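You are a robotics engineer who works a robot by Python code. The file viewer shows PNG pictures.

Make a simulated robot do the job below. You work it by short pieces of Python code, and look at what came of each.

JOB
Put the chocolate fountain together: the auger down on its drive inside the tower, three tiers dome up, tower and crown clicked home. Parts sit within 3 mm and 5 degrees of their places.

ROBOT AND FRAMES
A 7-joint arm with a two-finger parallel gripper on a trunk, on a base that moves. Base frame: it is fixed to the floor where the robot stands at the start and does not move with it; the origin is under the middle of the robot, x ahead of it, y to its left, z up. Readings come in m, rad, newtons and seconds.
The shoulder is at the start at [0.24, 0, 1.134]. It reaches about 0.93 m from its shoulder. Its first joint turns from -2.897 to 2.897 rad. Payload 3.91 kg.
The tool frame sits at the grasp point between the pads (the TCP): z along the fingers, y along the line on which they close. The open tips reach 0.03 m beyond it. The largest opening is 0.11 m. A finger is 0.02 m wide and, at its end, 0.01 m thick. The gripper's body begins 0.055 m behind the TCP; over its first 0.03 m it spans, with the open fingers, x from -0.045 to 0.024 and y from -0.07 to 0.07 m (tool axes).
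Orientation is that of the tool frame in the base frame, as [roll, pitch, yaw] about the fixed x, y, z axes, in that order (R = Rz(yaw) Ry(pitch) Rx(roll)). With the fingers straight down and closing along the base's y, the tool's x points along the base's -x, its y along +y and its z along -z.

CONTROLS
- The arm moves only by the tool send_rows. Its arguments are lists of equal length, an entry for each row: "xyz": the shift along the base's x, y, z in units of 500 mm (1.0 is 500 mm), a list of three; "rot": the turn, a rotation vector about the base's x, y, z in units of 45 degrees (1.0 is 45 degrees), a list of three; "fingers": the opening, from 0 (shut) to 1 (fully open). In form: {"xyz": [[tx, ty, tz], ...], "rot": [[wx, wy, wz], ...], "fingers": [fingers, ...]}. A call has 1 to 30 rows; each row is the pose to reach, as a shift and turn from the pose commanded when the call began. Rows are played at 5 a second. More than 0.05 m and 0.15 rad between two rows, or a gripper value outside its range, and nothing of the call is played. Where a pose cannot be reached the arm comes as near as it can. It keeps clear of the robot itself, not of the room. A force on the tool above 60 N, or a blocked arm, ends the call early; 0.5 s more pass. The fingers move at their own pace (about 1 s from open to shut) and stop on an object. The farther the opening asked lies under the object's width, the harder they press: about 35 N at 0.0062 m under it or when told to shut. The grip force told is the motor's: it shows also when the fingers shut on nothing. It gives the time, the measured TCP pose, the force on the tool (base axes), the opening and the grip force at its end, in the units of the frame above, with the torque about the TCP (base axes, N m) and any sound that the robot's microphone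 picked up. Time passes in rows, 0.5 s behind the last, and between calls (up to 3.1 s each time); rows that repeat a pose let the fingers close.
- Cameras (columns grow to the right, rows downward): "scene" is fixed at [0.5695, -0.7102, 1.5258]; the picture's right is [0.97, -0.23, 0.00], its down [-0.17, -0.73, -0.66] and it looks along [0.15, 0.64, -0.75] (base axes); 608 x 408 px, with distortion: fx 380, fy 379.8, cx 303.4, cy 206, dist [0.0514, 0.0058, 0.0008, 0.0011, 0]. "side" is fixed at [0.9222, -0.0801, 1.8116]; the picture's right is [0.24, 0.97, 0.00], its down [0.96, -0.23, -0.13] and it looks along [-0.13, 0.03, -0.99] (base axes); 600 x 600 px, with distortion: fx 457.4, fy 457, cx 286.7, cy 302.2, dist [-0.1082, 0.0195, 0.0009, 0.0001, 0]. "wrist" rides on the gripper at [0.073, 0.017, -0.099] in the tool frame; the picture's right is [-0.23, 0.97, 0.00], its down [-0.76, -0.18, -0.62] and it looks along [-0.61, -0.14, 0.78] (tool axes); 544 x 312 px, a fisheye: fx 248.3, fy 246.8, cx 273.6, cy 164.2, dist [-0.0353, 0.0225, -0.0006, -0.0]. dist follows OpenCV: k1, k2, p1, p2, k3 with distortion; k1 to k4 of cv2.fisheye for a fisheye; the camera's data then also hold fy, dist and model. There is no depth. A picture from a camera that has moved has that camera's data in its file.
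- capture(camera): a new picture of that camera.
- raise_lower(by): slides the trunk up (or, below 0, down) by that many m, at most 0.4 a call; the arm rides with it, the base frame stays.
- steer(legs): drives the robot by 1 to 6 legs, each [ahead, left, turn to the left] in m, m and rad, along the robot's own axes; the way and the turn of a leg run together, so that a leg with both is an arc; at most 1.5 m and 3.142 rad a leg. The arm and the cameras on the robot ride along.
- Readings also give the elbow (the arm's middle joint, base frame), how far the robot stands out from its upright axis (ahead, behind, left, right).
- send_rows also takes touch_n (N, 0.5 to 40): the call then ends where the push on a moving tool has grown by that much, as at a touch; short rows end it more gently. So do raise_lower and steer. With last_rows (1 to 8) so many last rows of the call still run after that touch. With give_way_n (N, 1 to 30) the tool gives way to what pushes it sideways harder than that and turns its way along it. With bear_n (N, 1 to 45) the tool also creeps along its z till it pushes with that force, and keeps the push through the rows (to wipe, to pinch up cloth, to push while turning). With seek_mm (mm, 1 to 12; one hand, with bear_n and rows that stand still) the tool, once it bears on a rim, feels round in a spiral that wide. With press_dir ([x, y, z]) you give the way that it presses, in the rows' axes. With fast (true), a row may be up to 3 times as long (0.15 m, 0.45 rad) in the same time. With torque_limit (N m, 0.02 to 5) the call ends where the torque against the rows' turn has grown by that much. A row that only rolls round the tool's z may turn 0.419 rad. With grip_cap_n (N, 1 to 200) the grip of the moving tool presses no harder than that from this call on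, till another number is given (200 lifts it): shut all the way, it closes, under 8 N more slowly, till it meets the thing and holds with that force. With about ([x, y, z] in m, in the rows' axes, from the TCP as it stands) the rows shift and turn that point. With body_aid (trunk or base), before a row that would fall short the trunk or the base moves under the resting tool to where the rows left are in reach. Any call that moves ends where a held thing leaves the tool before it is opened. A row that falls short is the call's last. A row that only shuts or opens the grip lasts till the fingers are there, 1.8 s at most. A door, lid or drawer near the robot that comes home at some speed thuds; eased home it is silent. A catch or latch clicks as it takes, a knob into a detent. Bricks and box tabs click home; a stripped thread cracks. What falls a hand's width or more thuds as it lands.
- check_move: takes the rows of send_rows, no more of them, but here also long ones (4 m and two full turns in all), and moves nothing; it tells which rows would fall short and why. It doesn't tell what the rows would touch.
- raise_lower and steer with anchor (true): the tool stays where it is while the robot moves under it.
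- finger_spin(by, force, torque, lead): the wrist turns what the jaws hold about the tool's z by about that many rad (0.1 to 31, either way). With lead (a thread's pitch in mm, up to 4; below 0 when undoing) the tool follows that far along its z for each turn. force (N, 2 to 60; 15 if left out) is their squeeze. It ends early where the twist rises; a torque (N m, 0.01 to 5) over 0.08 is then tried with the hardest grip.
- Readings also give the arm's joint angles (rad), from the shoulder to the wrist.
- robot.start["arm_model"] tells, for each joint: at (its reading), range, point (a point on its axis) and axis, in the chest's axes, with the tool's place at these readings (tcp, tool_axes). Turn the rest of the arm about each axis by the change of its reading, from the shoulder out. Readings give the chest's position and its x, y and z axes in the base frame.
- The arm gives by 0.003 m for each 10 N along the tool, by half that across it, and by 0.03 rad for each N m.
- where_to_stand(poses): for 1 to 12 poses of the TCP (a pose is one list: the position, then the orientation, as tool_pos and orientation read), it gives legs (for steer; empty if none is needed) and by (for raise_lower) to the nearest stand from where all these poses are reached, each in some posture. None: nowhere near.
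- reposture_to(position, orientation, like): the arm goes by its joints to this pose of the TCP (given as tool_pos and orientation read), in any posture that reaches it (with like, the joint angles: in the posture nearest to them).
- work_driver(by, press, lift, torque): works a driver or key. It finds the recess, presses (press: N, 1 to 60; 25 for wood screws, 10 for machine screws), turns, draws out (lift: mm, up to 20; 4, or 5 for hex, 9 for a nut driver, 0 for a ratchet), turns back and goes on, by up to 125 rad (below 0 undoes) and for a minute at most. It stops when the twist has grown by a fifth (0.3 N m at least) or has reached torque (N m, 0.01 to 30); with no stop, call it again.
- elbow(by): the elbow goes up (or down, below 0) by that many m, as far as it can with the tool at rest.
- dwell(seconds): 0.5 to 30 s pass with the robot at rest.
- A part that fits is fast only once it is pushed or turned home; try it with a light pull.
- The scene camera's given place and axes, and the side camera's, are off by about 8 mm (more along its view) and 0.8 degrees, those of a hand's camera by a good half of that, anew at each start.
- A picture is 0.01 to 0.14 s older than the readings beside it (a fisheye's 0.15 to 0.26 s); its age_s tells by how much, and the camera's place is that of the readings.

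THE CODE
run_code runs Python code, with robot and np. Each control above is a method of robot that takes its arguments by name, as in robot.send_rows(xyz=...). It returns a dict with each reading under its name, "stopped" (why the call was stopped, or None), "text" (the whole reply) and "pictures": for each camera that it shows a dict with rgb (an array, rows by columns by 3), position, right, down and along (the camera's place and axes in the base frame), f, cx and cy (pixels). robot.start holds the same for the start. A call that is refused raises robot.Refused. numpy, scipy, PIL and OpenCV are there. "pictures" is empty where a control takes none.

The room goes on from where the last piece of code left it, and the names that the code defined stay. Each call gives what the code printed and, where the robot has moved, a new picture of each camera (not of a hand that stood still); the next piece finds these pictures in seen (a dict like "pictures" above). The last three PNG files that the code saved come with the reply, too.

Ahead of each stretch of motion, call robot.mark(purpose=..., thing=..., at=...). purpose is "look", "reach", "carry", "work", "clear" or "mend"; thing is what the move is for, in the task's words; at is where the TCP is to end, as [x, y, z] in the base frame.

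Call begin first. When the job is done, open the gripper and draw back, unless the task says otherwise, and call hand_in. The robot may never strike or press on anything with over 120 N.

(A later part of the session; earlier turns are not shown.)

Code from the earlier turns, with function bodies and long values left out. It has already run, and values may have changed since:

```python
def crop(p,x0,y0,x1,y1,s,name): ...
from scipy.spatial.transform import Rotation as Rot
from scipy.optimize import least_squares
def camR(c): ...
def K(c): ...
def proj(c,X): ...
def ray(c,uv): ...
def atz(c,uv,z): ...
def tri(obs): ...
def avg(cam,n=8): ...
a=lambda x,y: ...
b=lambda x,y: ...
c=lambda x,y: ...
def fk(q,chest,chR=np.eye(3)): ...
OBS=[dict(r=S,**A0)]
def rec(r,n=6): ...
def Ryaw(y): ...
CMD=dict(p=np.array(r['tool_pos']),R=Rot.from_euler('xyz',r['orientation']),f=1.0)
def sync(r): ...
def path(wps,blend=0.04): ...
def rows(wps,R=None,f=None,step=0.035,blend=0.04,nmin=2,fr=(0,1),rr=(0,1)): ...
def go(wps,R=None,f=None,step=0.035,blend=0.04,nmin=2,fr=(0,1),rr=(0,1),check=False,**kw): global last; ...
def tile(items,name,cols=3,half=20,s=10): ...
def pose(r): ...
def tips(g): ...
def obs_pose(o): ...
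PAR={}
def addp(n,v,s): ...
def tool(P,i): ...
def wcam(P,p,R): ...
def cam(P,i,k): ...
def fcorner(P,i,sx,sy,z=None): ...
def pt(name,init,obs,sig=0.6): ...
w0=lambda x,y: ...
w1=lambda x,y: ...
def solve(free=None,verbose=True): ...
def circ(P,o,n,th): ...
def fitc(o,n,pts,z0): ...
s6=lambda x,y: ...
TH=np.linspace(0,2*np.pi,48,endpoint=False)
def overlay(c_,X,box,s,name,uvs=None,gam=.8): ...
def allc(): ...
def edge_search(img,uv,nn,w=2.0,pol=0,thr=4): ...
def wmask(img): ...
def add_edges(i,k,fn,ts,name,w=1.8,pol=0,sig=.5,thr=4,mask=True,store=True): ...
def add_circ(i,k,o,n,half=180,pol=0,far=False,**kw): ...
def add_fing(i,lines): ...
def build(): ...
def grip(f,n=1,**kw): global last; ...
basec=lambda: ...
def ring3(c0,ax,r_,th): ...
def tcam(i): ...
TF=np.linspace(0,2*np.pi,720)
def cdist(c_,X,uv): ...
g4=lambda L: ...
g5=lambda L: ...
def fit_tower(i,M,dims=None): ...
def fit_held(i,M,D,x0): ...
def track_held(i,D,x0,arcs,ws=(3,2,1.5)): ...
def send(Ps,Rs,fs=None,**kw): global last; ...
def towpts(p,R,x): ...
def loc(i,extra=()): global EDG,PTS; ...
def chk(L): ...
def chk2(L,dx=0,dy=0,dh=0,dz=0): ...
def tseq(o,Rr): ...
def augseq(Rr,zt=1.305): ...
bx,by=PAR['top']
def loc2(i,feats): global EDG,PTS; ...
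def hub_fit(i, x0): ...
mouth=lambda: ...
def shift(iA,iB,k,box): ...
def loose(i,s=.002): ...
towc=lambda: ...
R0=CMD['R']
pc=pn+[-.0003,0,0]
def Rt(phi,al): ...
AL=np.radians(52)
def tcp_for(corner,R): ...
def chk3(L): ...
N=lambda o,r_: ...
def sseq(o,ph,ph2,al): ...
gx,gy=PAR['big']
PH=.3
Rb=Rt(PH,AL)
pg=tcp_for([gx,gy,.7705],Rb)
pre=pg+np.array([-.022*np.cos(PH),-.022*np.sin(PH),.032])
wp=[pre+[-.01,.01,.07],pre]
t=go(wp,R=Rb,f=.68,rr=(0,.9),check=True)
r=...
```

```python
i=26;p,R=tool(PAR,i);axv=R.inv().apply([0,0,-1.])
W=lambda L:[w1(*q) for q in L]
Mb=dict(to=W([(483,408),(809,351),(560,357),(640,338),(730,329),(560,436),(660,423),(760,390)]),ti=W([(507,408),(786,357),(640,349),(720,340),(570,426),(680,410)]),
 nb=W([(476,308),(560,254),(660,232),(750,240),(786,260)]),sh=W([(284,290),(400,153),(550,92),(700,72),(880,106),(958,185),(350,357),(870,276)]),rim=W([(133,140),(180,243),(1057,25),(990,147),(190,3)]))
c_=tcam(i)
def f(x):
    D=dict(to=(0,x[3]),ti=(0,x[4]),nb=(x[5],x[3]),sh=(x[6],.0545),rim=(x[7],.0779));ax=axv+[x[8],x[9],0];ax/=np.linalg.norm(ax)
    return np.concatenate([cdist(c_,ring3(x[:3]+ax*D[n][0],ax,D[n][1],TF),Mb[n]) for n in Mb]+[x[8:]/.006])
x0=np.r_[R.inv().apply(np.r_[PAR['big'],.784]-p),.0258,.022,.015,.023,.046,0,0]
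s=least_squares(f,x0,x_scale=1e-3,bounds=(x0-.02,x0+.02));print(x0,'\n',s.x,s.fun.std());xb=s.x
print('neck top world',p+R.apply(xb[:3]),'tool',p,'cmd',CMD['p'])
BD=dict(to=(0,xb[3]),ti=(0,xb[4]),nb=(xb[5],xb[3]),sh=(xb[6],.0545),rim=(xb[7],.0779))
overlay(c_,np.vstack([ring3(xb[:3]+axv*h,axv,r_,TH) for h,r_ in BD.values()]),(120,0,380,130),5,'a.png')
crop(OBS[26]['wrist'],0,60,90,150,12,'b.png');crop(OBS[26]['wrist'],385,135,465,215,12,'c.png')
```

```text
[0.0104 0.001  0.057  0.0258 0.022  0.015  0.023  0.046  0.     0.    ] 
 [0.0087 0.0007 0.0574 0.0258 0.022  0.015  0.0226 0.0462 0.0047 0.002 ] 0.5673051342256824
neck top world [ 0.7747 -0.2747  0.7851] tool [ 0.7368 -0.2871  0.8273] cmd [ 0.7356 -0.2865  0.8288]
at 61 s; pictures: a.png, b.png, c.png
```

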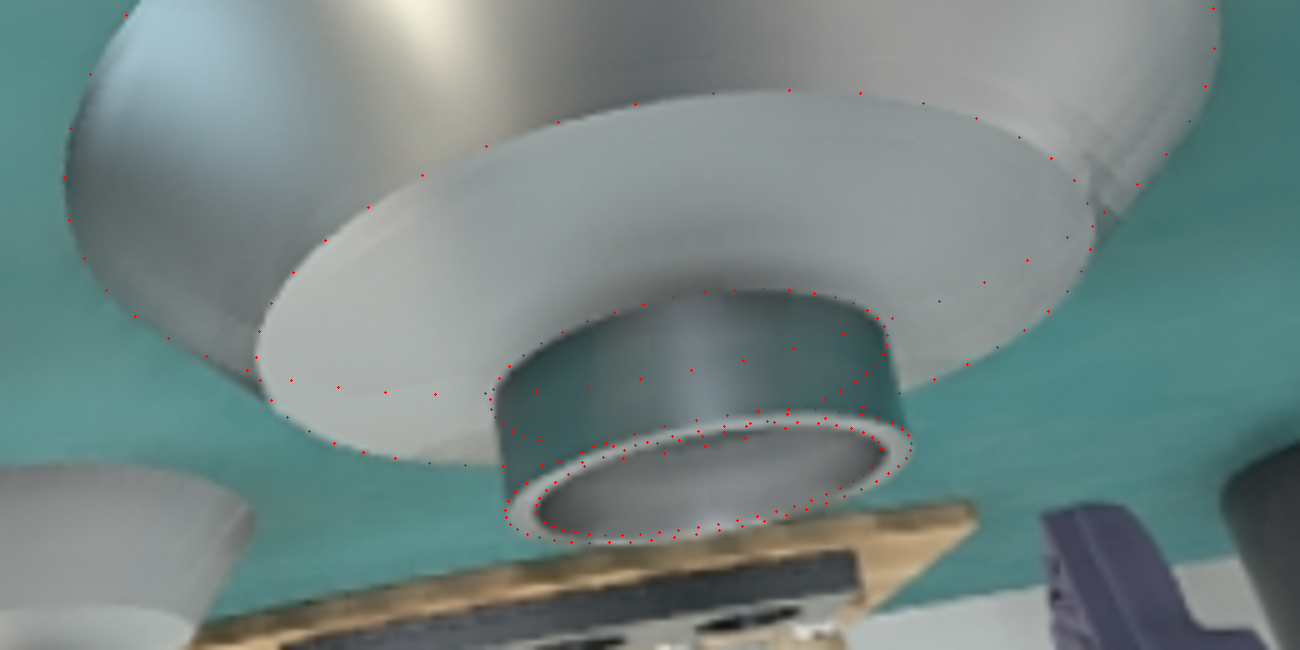

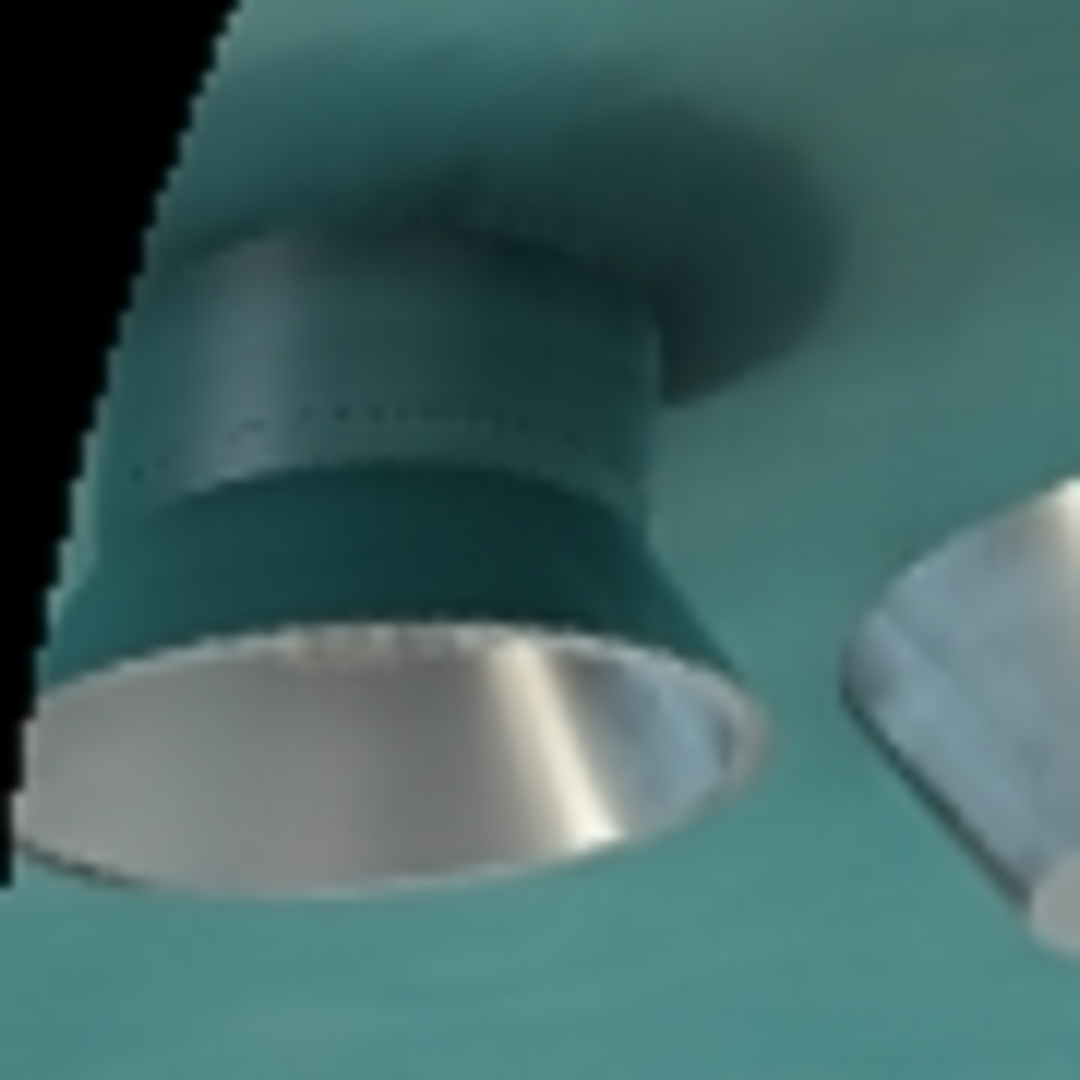

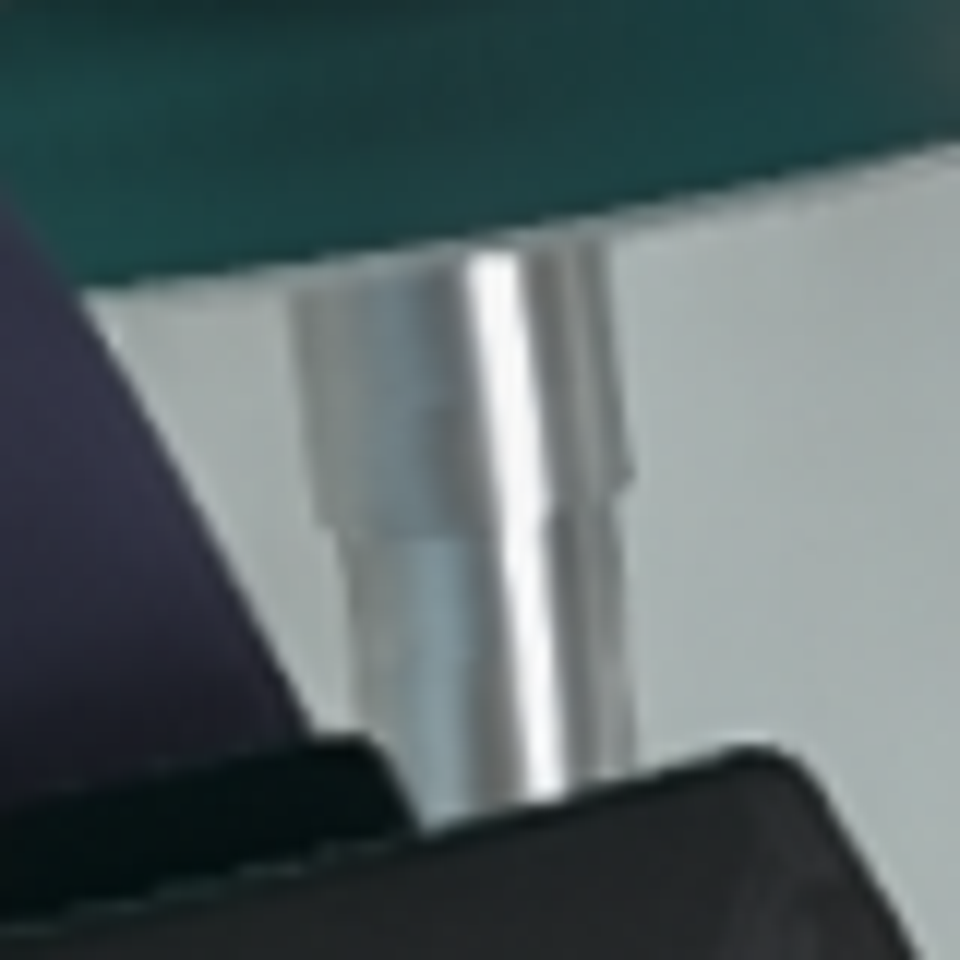

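```python
CMD['p']=p.copy();nt=p+R.apply(xb[:3]);fw=np.array([np.cos(PH),np.sin(PH),0])
pg=tcp_for(nt+[0,0,-.0122]+fw*.001,Rb)
robot.mark(purpose='reach',thing='large tier',at=pg.tolist())
r=send([p+(pg-p)*u for u in(.25,.6,.88,1)],[Rb]*4,[.66,.63,.6,.58])
assert abs(r['contact_force'][2])<2.5
r=send([pg],[Rb],[0.]);d=rec(r);i=len(OBS)-1;I_BG=i
p,R=tool(PAR,i);axv=R.inv().apply([0,0,-1.]);c_=tcam(i);ct=R.inv().apply(nt-p);print(ct,axv)
overlay(c_,np.vstack([ring3(ct+axv*h,axv,r_,TH) for h,r_ in BD.values()]),(100,0,420,200),4,'a.png')
```

```text
stopped: None
time: 62.0
tool_pos: [0.7576, -0.2804, 0.7991]
orientation: [3.139, 0.906, -2.843]
contact_force: [0.9, -0.6, 0.3]
torque: [-0.02, 0.0, 0.03]
finger_gap: 0.0634
grasp_force: 0.0
joint angles: [-0.14, 1.607, 2.262, 2.26, 2.74, 1.63, 0.792]
elbow: [0.6584, -0.0327, 1.1246]
stopped: None
time: 63.1
tool_pos: [0.7575, -0.2805, 0.799]
orientation: [3.141, 0.906, -2.843]
contact_force: [0.5, -0.1, 1.0]
mean force: [-0.37, 0.09, 0.13]
torque: [0.03, -0.06, 0.01]
finger_gap: 0.0503
grasp_force: 34.4
joint angles: [-0.14, 1.607, 2.262, 2.26, 2.74, 1.63, 0.792]
elbow: [0.6584, -0.0327, 1.1246]
obs 27
[0.0004 0.0004 0.023 ] [ 0.7885 -0.0003  0.615 ]
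at 63 s; pictures: scene, wrist, side, a.png
```

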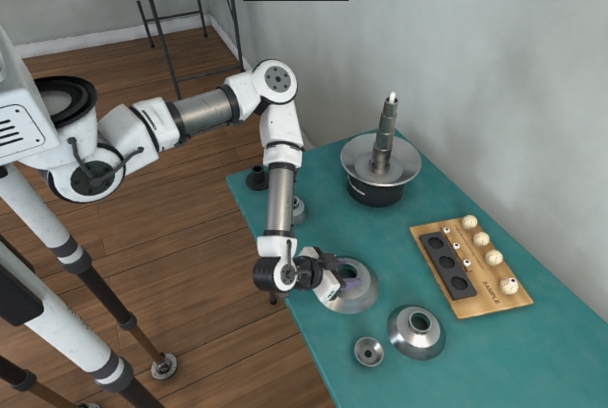

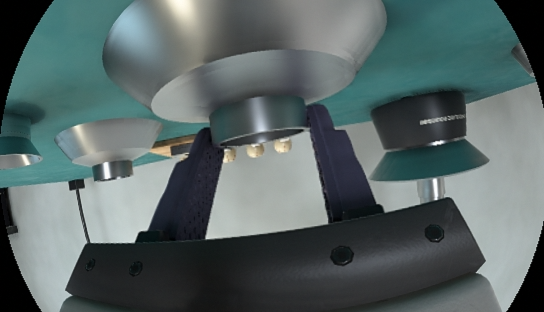

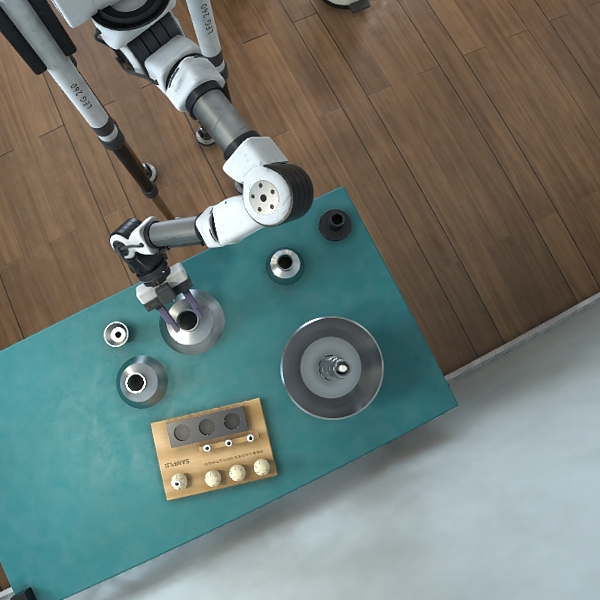

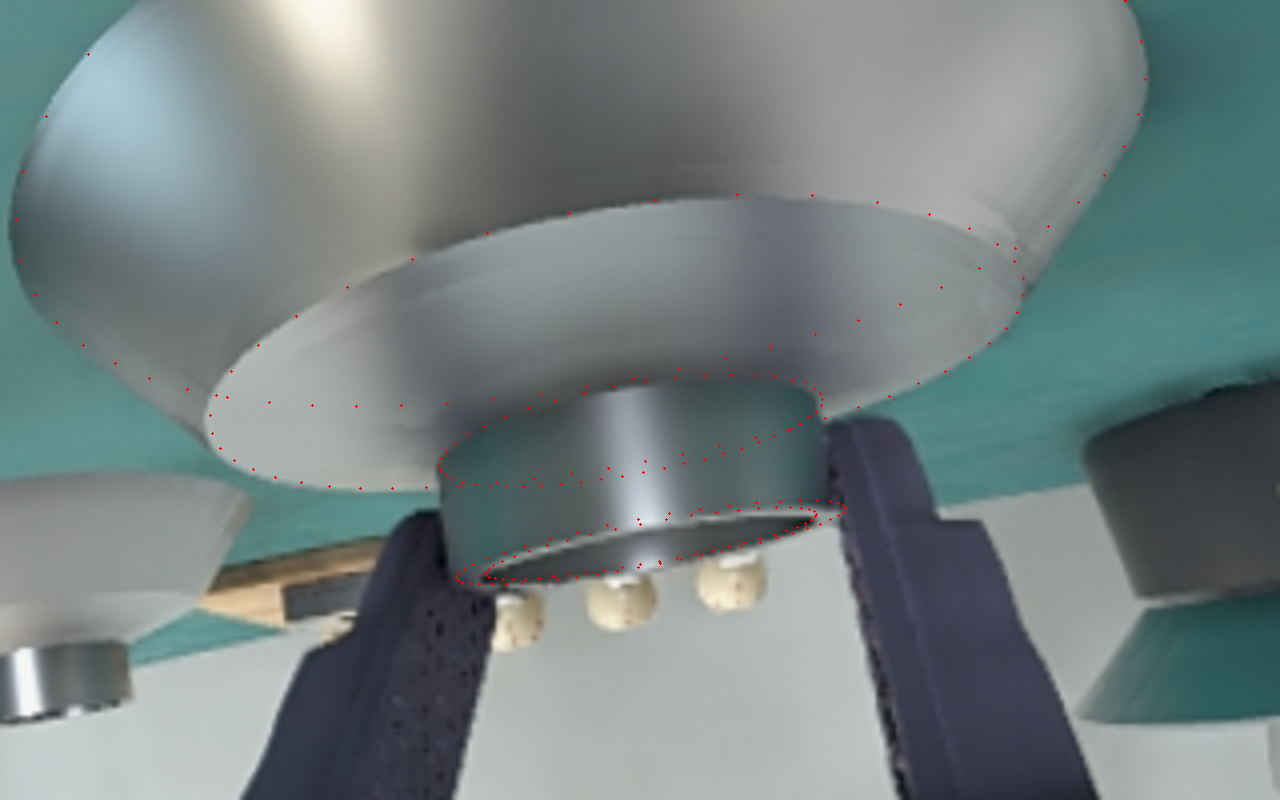

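```python
off=R.apply(ct)
robot.mark(purpose='carry',thing='large tier',at=(np.array([bx,by,.917])-off).tolist())
wp=[np.array(w)-off for w in([nt[0],nt[1],.87],[.868,-.123,1.125],[bx,by,1.12])]
t=go(wp,step=.027,blend=.05,check=True)
if 'every row' in t['text']:
    r=go(wp,step=.027,blend=.05);d=rec(r);i=len(OBS)-1
    p,R=tool(PAR,i)
    def heldpts(i,ct,ax,D):
        p,R=tool(PAR,i);return p+R.apply(np.vstack([ring3(ct+ax*h,ax,r_,TH) for h,r_ in D.values()]))
    X=heldpts(i,ct,axv,BD)
    overlay(cam(PAR,i,'wrist'),X,(100,0,420,200),4,'a.png')
    overlay(cam(PAR,i,'scene'),X,(345,40,445,140),10,'b.png')
    overlay(cam(PAR,i,'side'),X,(288,310,408,430),8,'c.png',proj(cam(PAR,i,'side'),mouth()))
```

```text
every row is in reach
stopped: None
time: 68.2
tool_pos: [0.9315, 0.0056, 1.1369]
orientation: [3.141, 0.906, -2.843]
contact_force: [0.2, -0.8, -0.7]
torque: [-0.05, 0.04, 0.03]
finger_gap: 0.0503
grasp_force: 34.8
joint angles: [-0.899, 1.791, 1.396, 1.868, 2.072, 1.152, 2.079]
elbow: [0.4712, 0.139, 1.2179]
joints allow a turn about the tool's z of: [1.047, -5.76]
trunk travel left (down, up): [-0.648, 0.034]
robot x, y, heading: [0.1108, -0.2701, 0.372]
stands out: [0.899, 0.34, 0.34, 0.34]
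chest position: [0.2396, -0.2187, 1.1328]
chest axes: [[0.9321, 0.3623, 0.0], [-0.3623, 0.9321, 0.0], [0.0, 0.0001, 1.0]]
obs 28
at 68 s; pictures: scene, wrist, side, a.png, b.png, c.png
```

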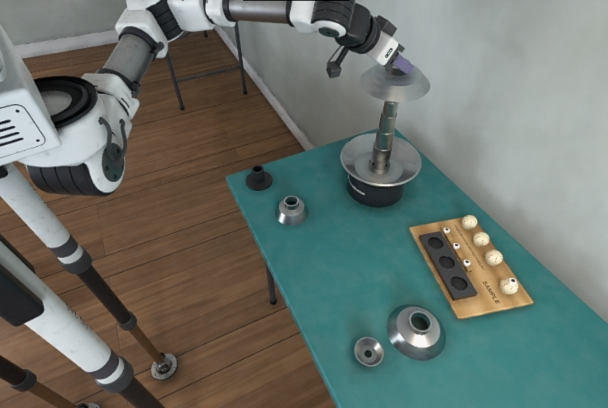

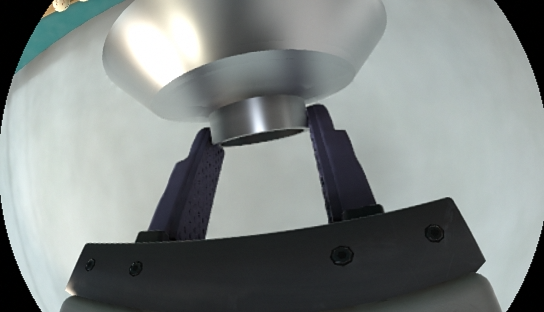

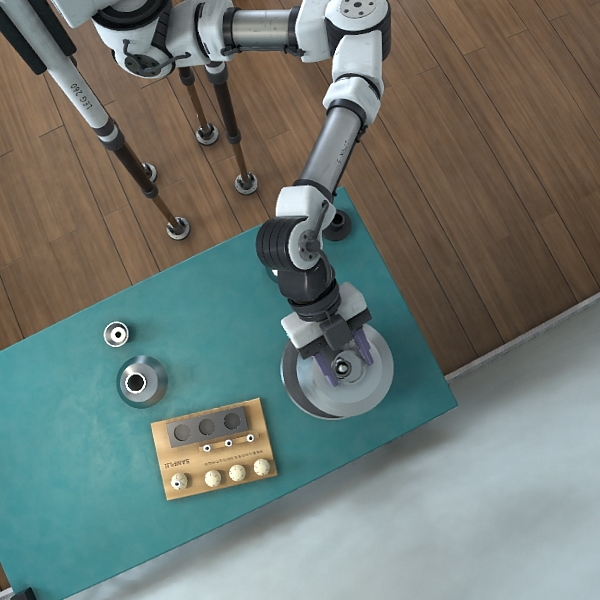

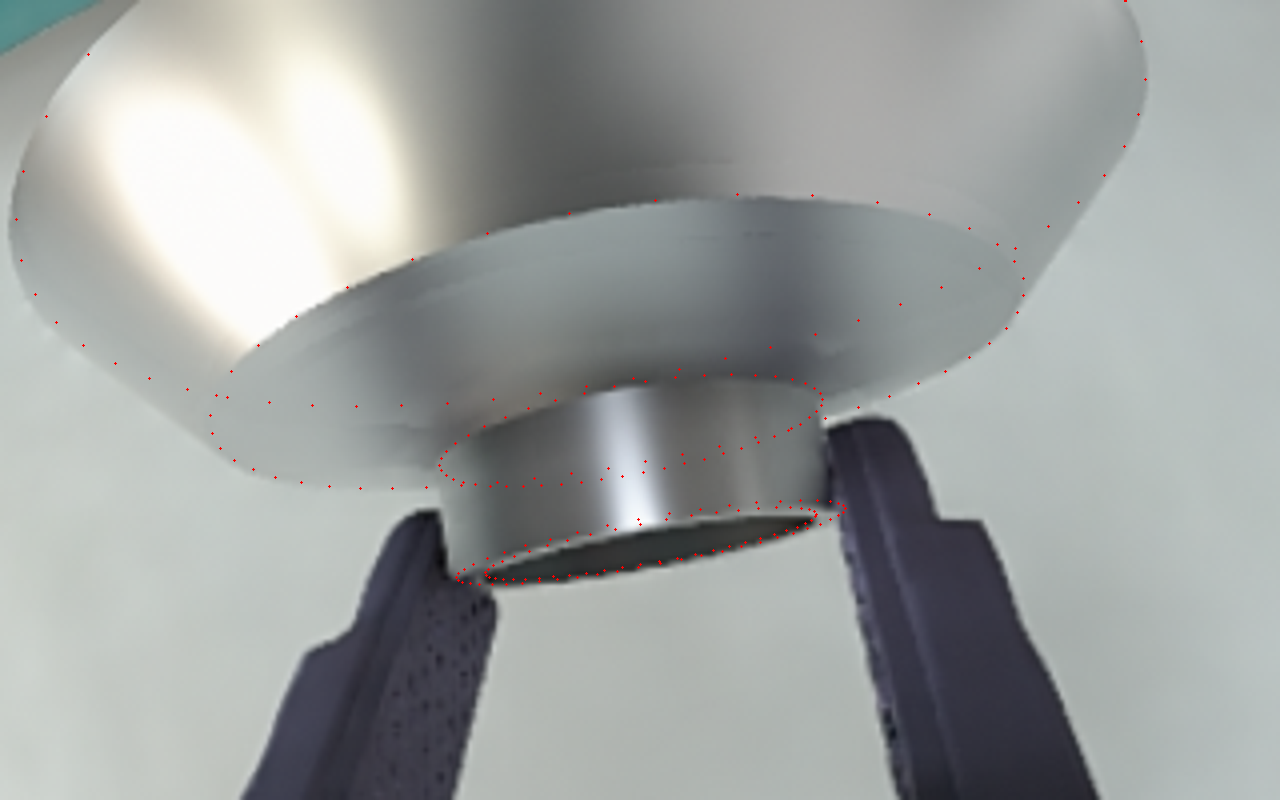

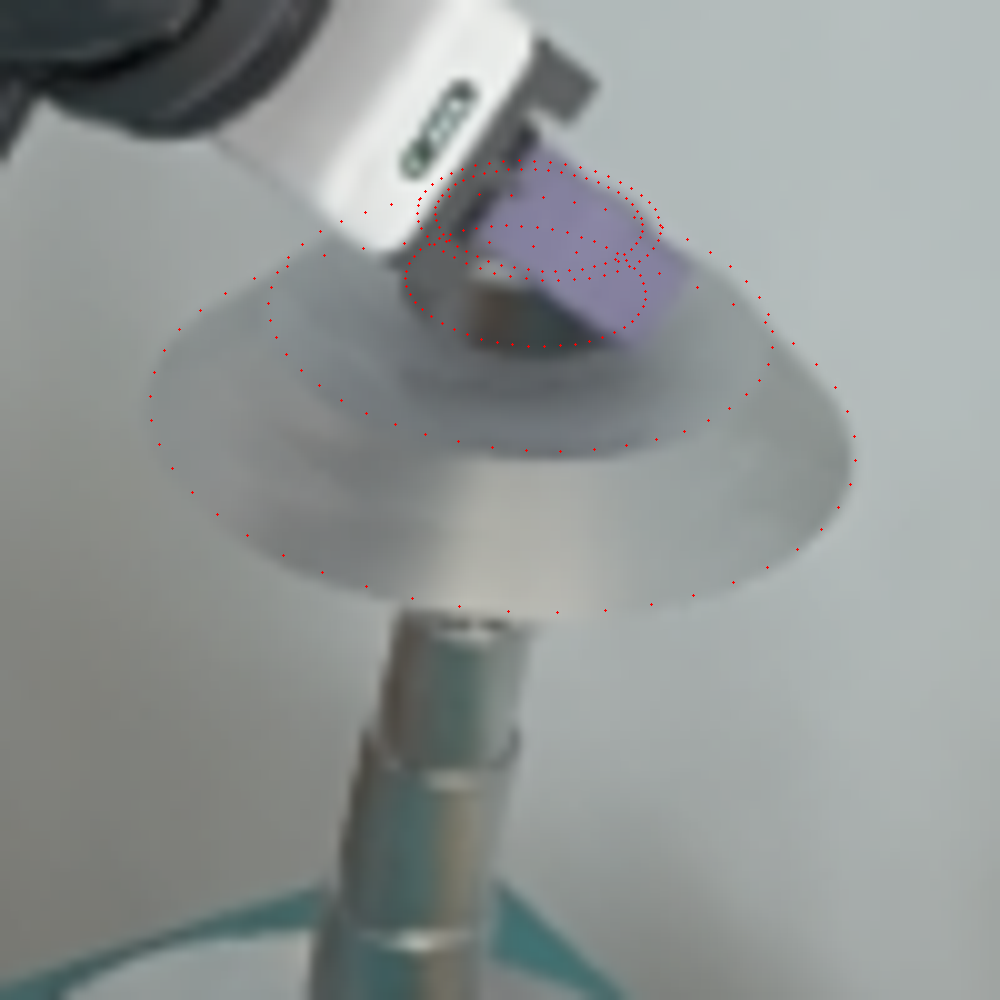

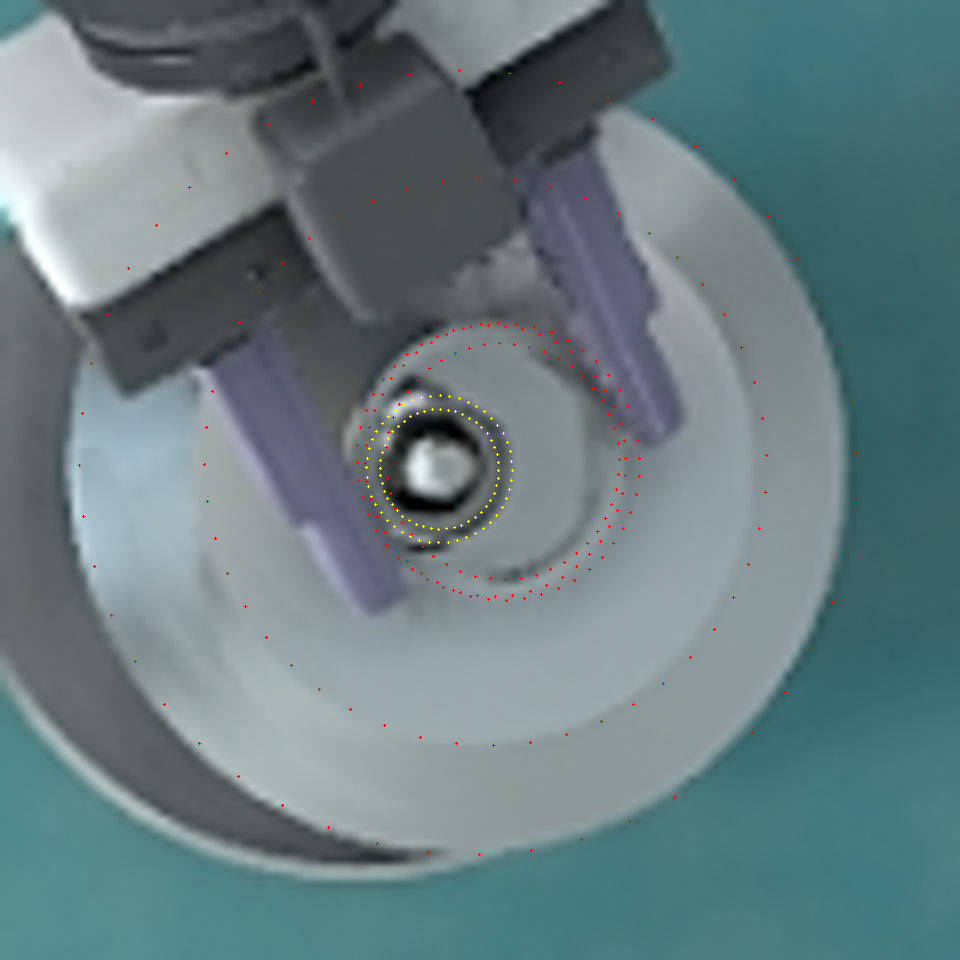

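```python
UP=np.array([0,0,1.])
def fit_rev(i,c0,feats,ws=(2.8,1.8,1.3),zs=.002,ax=None,show=None):
    # feats: (cam,(h,r),centre angle deg,half deg,pol); radius bias of each ring is free within a prior
    ax=-UP if ax is None else ax
    cs={k:cam(PAR,i,k) for k in set(f[0] for f in feats)};x=np.r_[c0,np.zeros(len(feats))]
    def pts(x,j,th,dr=0):
        h,r_=feats[j][1];r_=r_+x[3+j]+dr;e=np.c_[np.cos(th),np.sin(th),0*th];e=e-np.outer(e@ax,ax);return x[:3]+ax*h+r_*e
    for w in ws:
        ob=[]
        for j,(k,hr,a0,hf,pol) in enumerate(feats):
            th=np.radians(a0+np.linspace(-hf,hf,max(12,int(hf/4)),endpoint=False));c_=cs[k];uv=proj(c_,pts(x,j,th));tg=proj(c_,pts(x,j,th+1e-3))-uv;tg/=np.linalg.norm(tg,axis=1)[:,None];nn=np.c_[-tg[:,1],tg[:,0]]
            nn*=np.sign((nn*(proj(c_,pts(x,j,th,1e-4))-uv)).sum(1))[:,None];q,ok=edge_search(c_['rgb'],uv,nn,w,pol,2.5);ob.append((c_,j,th[ok],q[ok],nn[ok]))
        s=least_squares(lambda x:np.concatenate([((proj(c_,pts(x,j,th))-q)*nn).sum(1) for c_,j,th,q,nn in ob if len(th)]+[[(x[2]-c0[2])/zs*.3],x[3:]/.0003*.3]),x,x_scale=1e-3,loss='soft_l1',f_scale=.3);x=s.x
    print('fit',x[:3],'dr',np.round(x[3:]*1e3,1),'rms %.2f'%s.fun.std(),[len(o[2]) for o in ob])
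    if show:
        for k,box,sc_,nm in show: overlay(cs[k],np.vstack([pts(x,j,TH) for j in range(len(feats)) if feats[j][0]==k]),box,sc_,nm,np.vstack([o[3] for o in ob if o[0] is cs[k]]))
    return x[:3]
for j in(12,13,26,27): m=fit_rev(j,np.r_[PAR['top'],1.0296],[('side',(0,.0126),0,180,1)],ws=(1.3,1),zs=1e-5)
MS=m.copy()
print('scene shift of tower',shift(12,27,'scene',(376,112,400,134)))
cw=p+R.apply(ct);print(cw)
FB=lambda D:[('side',D['rim'],35,85,0),('side',D['rim'],-75,30,0),('side',D['sh'],20,100,0),('scene',D['rim'],-100,100,0),('scene',D['sh'],-100,70,0)]
cf=fit_rev(28,cw,FB(BD),show=[('side',(288,310,408,430),8,'c.png')])
print('off',cf[:2]-MS[:2])
```

```text
fit [0.9511 0.01   1.0296] dr [0.1] rms 0.13 [45]
fit [0.9511 0.01   1.0296] dr [0.1] rms 0.13 [45]
fit [0.9514 0.0097 1.0296] dr [-0.4] rms 0.44 [41]
fit [0.9514 0.0097 1.0296] dr [-0.4] rms 0.44 [41]
scene shift of tower (0.994, array([0.04, 0.07]))
[0.949  0.0111 1.1219]
fit [0.9482 0.009  1.121 ] dr [ 0.2  0.1 -0.1 -0.7 -0. ] rms 0.19 [21, 12, 24, 19, 14]
off [-0.0032 -0.0007]
at 68 s; pictures: c.png
```

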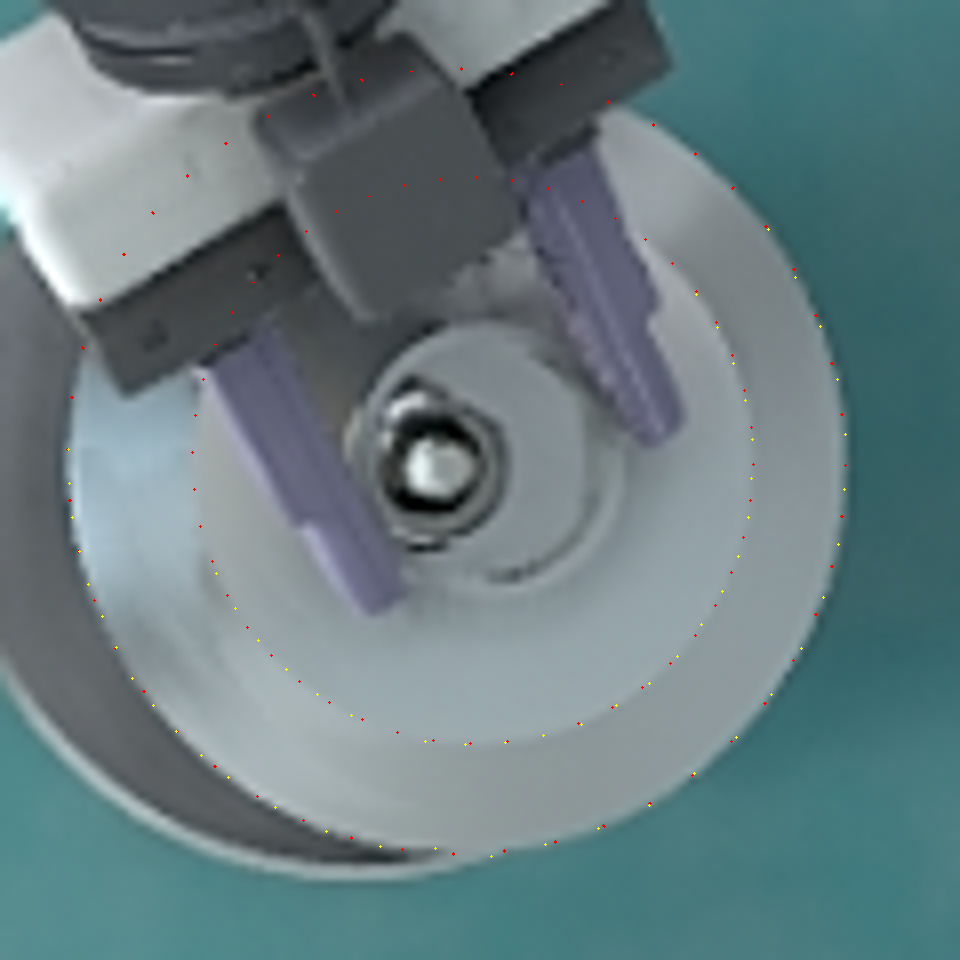

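```python
AX=np.array([.9511,.0100])
def lower(cf,z1,dxy=None,step=.02,**kw):
    p0=CMD['p'].copy();dxy=AX-cf[:2] if dxy is None else np.array(dxy);dz=z1-cf[2];n=max(2,int(np.ceil(abs(dz)/step))+1)
    w=np.minimum(1,np.minimum(np.arange(1,n+1),np.arange(n,0,-1))/2.);u=np.cumsum(w)/w.sum()
    Ps=[p0+np.r_[dxy,dz*k] for k in u]
    return send(Ps,[CMD['R']]*n,**kw)
r=lower(cf,1.017);d=rec(r);i=len(OBS)-1
p,R=tool(PAR,i);cw=p+R.apply(ct);print(cw)
cf=fit_rev(i,np.r_[AX,cw[2]-.001],FB(BD)[:1]+FB(BD)[2:],show=[('side',(288,310,408,430),8,'c.png')]);print('off',cf[:2]-AX)
overlay(cam(PAR,i,'wrist'),heldpts(i,ct,axv,BD),(190,80,330,220),8,'a.png',proj(cam(PAR,i,'wrist'),towc()))
```

```text
stopped: None
time: 70.2
tool_pos: [0.9348, 0.0069, 1.0307]
orientation: [3.141, 0.906, -2.843]
contact_force: [-0.6, 0.8, -0.8]
torque: [0.01, 0.06, 0.02]
finger_gap: 0.0503
grasp_force: 34.8
joint angles: [-0.899, 1.648, 1.566, 1.92, 2.309, 1.08, 1.969]
elbow: [0.4733, 0.1503, 1.1591]
obs 29
[0.9519 0.0129 1.0161]
fit [0.9502 0.0109 1.0149] dr [ 0.3  0.1 -0.1 -0.3] rms 0.29 [18, 22, 25, 14]
off [-0.0009  0.0009]
at 70 s; pictures: scene, wrist, side, c.png, a.png
```

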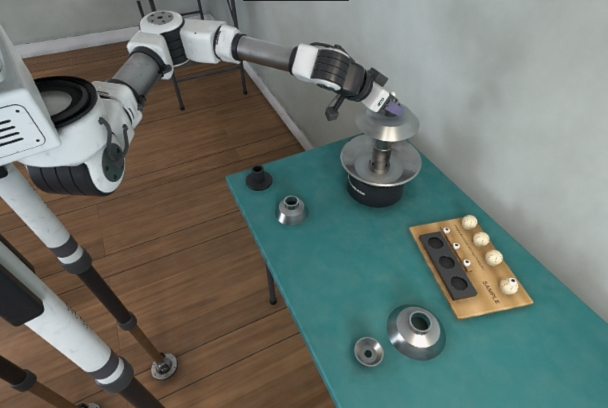

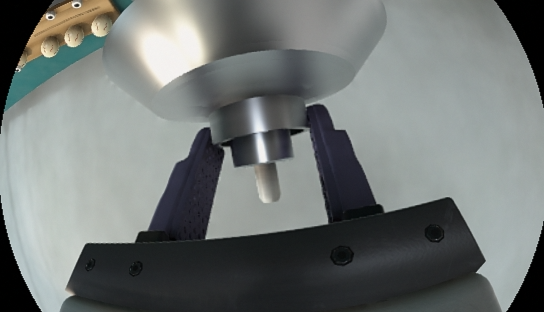

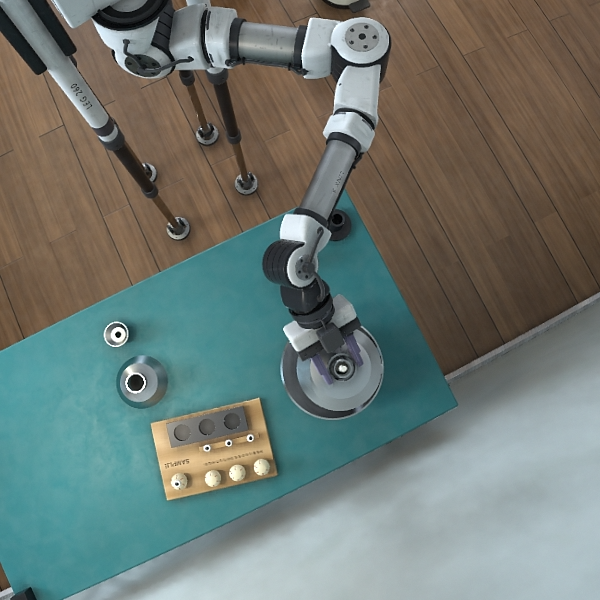

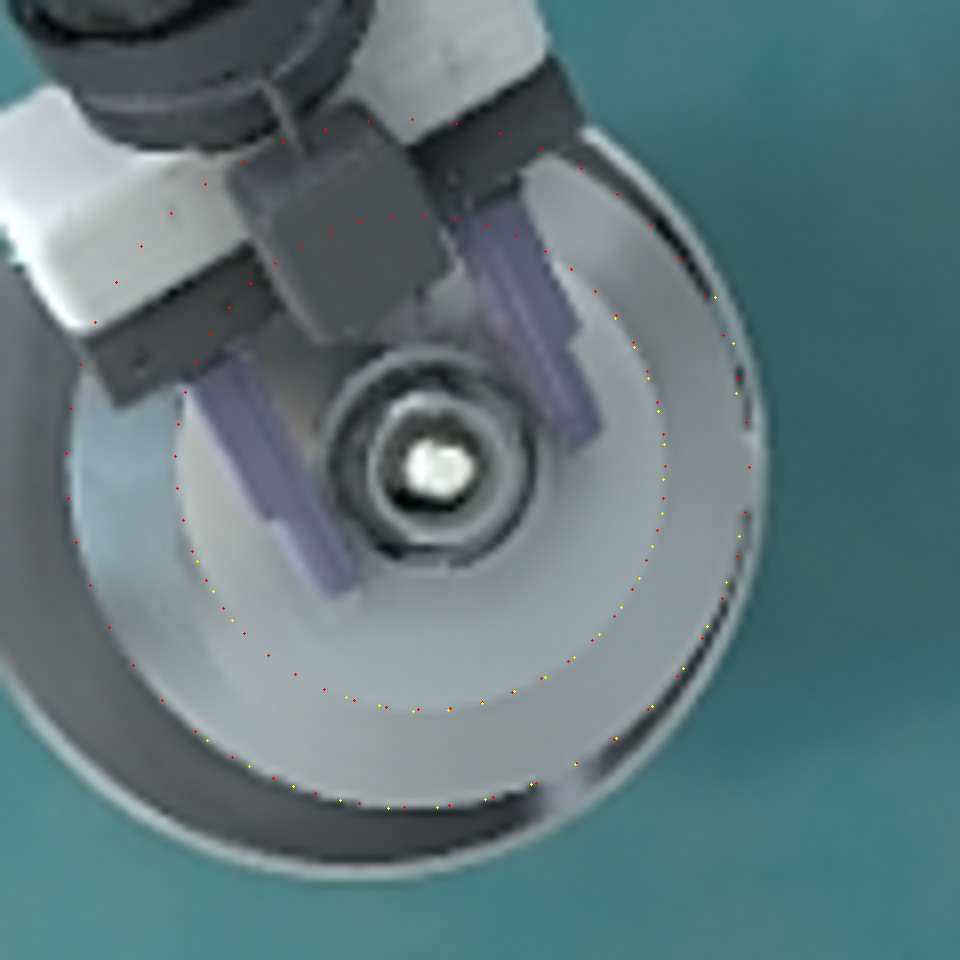

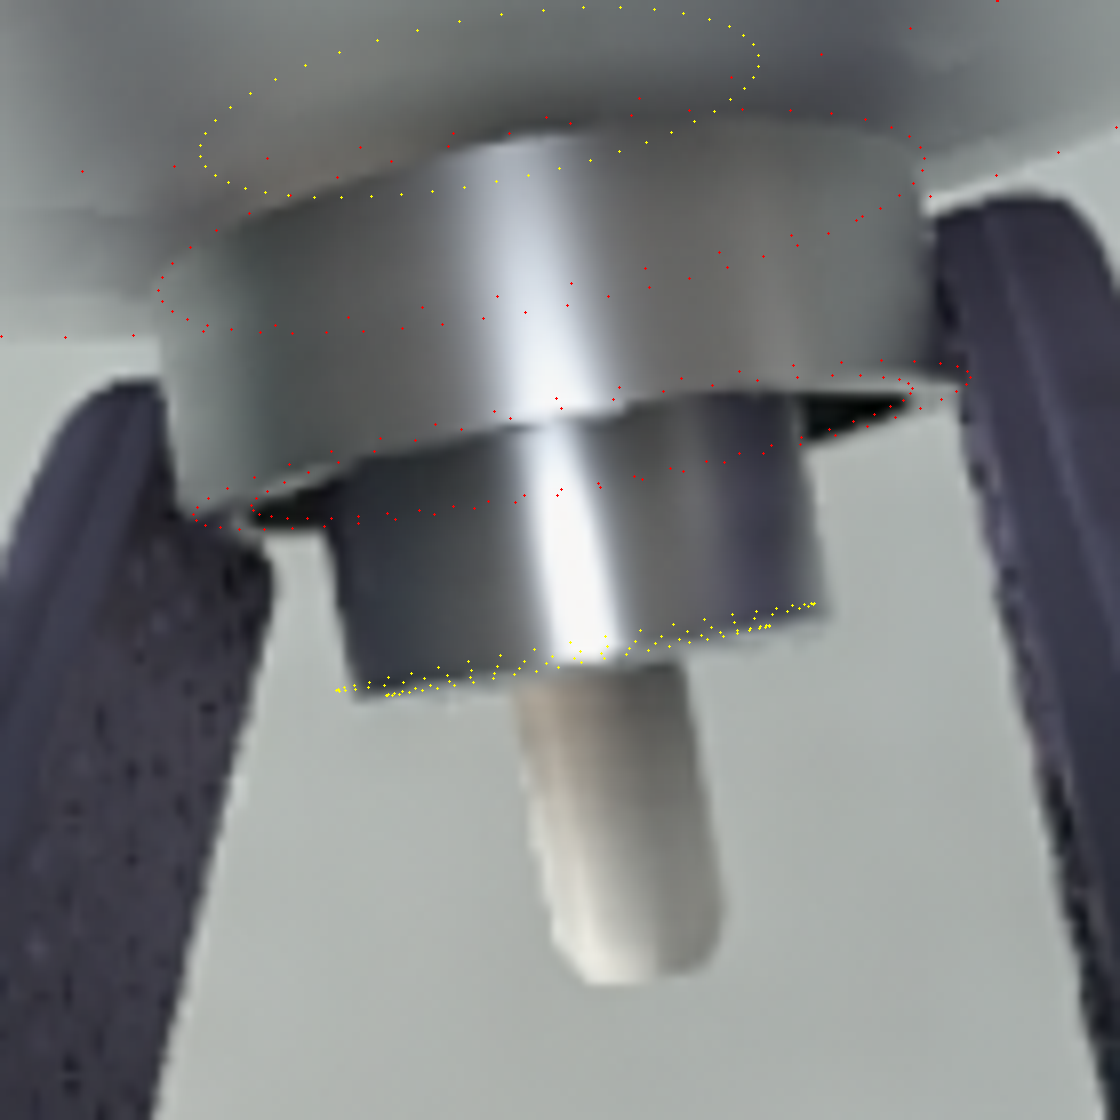

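```python
cs=cam(PAR,29,'side')
for z in(1.085,1.10): 
    e=atz(cs,[(288+322/8-.5,310+345/8-.5),(288+455/8-.5,310+275/8-.5)],z);print(z,(e[:,:2]-AX)@fw[:2],R.inv().apply(e-p))
def sil(i,c0,ax,r_,hs,w=3,pol=0):
    # fit lateral offset and radius of a cylinder from its two silhouettes (tool frame)
    c_=tcam(i);v=c_['position']-c0;v-=ax*(v@ax);D=np.linalg.norm(v);v/=D;u=np.cross(ax,v);u*=np.sign(u[1]);x=np.array([0,r_]);hs=np.array(hs)
    def pts(x,s,dh=0):
        k=x[1]/D;return c0+u*x[0]+np.outer(hs+dh,ax)+x[1]*(s*np.sqrt(1-k*k)*u+k*v)
    for ww in(w,1.5):
        ob=[]
        for s in(-1,1):
            uv=proj(c_,pts(x,s));tg=proj(c_,pts(x,s,1e-4))-uv;tg/=np.linalg.norm(tg,axis=1)[:,None];nn=np.c_[-tg[:,1],tg[:,0]];nn*=np.sign(nn[:,:1])*s
            q,ok=edge_search(c_['rgb'],uv,nn,ww,pol,2.5);ob.append((s,q,nn,ok))
        so=least_squares(lambda x:np.concatenate([((proj(c_,pts(x,s))-q)*nn).sum(1)[ok] for s,q,nn,ok in ob]),x,x_scale=1e-3,loss='soft_l1',f_scale=.3);x=so.x
    print('sil lateral %.2f r %.2f rms %.2f'%(x[0]*1e3,x[1]*1e3,so.fun.std()),[int(o[3].sum()) for o in ob]);return x,u
for j in(27,28,29): sil(j,ct,axv,.0258,np.linspace(.004,.0135,10))
xs,u=sil(29,ct,axv,.0157,-np.linspace(.005,.012,10),pol=1);print(R.apply(u))
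n1=fit_rev(29,np.r_[AX,1.016],[('side',(0,.022),0,180,1)],ws=(1.3,1),zs=1e-5,show=[('side',(322,348,362,388),24,'a.png')])
n2=fit_rev(29,np.r_[AX,1.029],[('side',(0,.0157),0,180,-1)],ws=(1.3,1),zs=1e-5,show=[('side',(322,348,362,388),24,'b.png')]);print(n1-n2)
```

```text
1.085 [-0.0366 -0.0348] [[-0.0304 -0.0148 -0.0495]
 [-0.0315  0.015  -0.0481]]
1.1 [-0.037  -0.0352] [[-0.042  -0.0162 -0.059 ]
 [-0.0431  0.013  -0.0577]]
sil lateral -0.71 r 25.75 rms 0.55 [10, 10]
sil lateral -0.62 r 25.88 rms 0.44 [10, 8]
sil lateral -0.72 r 25.74 rms 0.63 [10, 9]
sil lateral -32.86 r 48.64 rms 0.26 [0, 10]
[-0.1353  0.9908 -0.0003]
fit [0.9507 0.0109 1.016 ] dr [0.3] rms 0.22 [41]
fit [0.9516 0.0105 1.029 ] dr [0.4] rms 0.31 [41]
[-0.0008  0.0004 -0.013 ]
at 70 s; pictures: a.png, b.png
```

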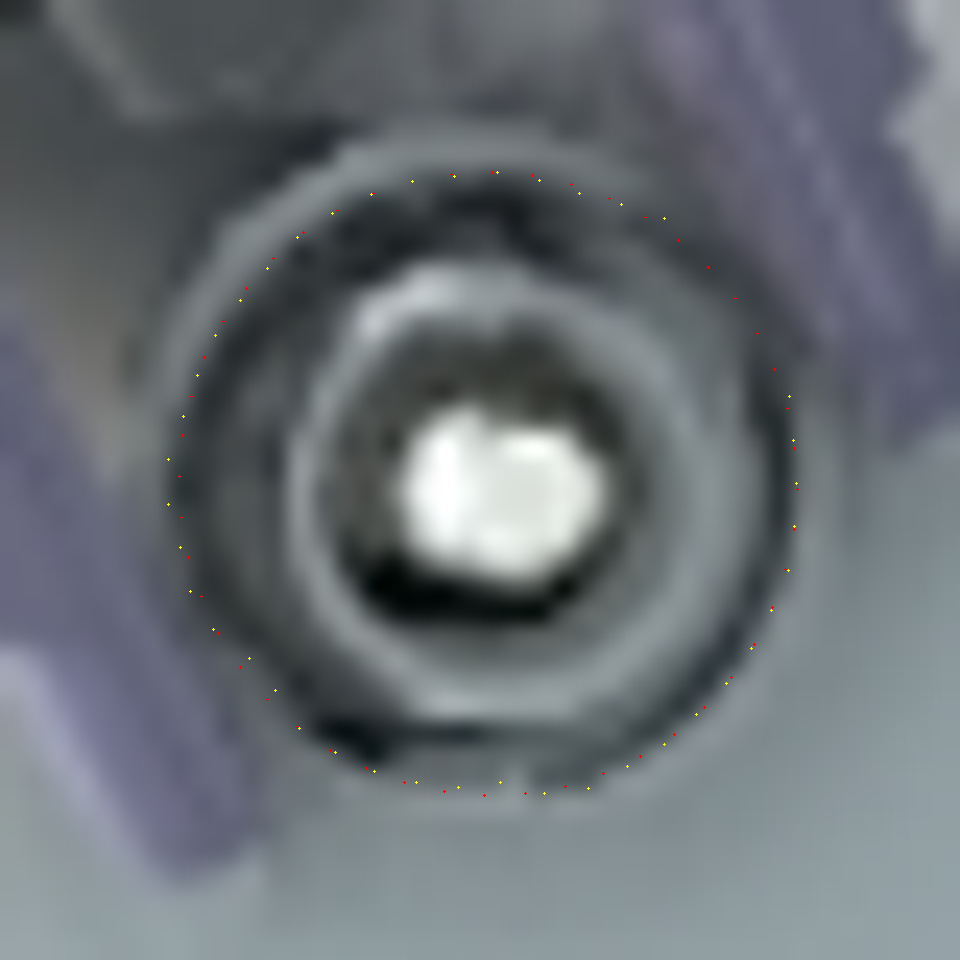

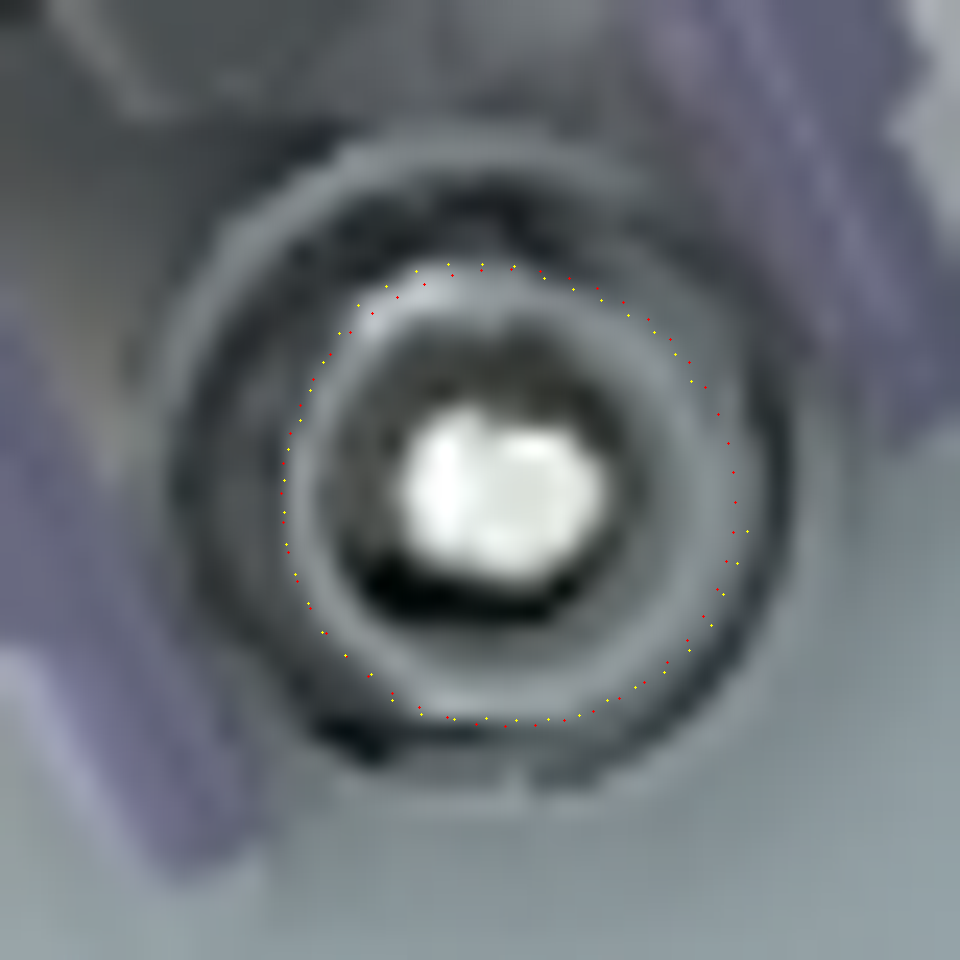

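```python
cf[2]=1.0155
r=lower(cf,.9685,dxy=[.0008,-.0011],step=.014);d=rec(r);i=len(OBS)-1
p,R=tool(PAR,i);cw=p+R.apply(ct);print(cw)
ct=ct+u*-.0007
cf=fit_rev(i,np.r_[AX,cw[2]-.001],[('side',BD['rim'],15,110,0),('side',BD['sh'],20,100,0)]+FB(BD)[3:],show=[('side',(288,310,408,430),8,'c.png')]);print('off',cf[:2]-AX)
xs,u=sil(i,ct,axv,.0187,-np.linspace(.005,.020,14),w=2.5,pol=1)
xs2,u=sil(i,ct,axv,.0157,-np.linspace(.028,.04,14),w=2.5,pol=1)
overlay(cam(PAR,i,'wrist'),heldpts(i,ct,axv,BD),(190,80,330,240),7,'a.png',proj(cam(PAR,i,'wrist'),towc()))
```

```text
stopped: None
time: 71.6
tool_pos: [0.9342, 0.0061, 0.9844]
orientation: [3.141, 0.906, -2.841]
contact_force: [0.6, 0.6, -2.0]
torque: [-0.03, -0.01, 0.02]
finger_gap: 0.0503
grasp_force: 34.8
joint angles: [-0.892, 1.567, 1.632, 1.918, 2.424, 1.059, 1.936]
elbow: [0.4759, 0.1498, 1.1292]
obs 30
[0.9515 0.0116 0.9695]
fit [0.9517 0.0093 0.9692] dr [ 0.1 -0.1  0.  -0.2] rms 0.15 [27, 23, 21, 14]
off [ 0.0006 -0.0007]
sil lateral -4.01 r 13.66 rms 0.20 [14, 0]
sil lateral -14.49 r -0.01 rms 0.24 [14, 0]
at 72 s; pictures: scene, wrist, side, c.png, a.png
```

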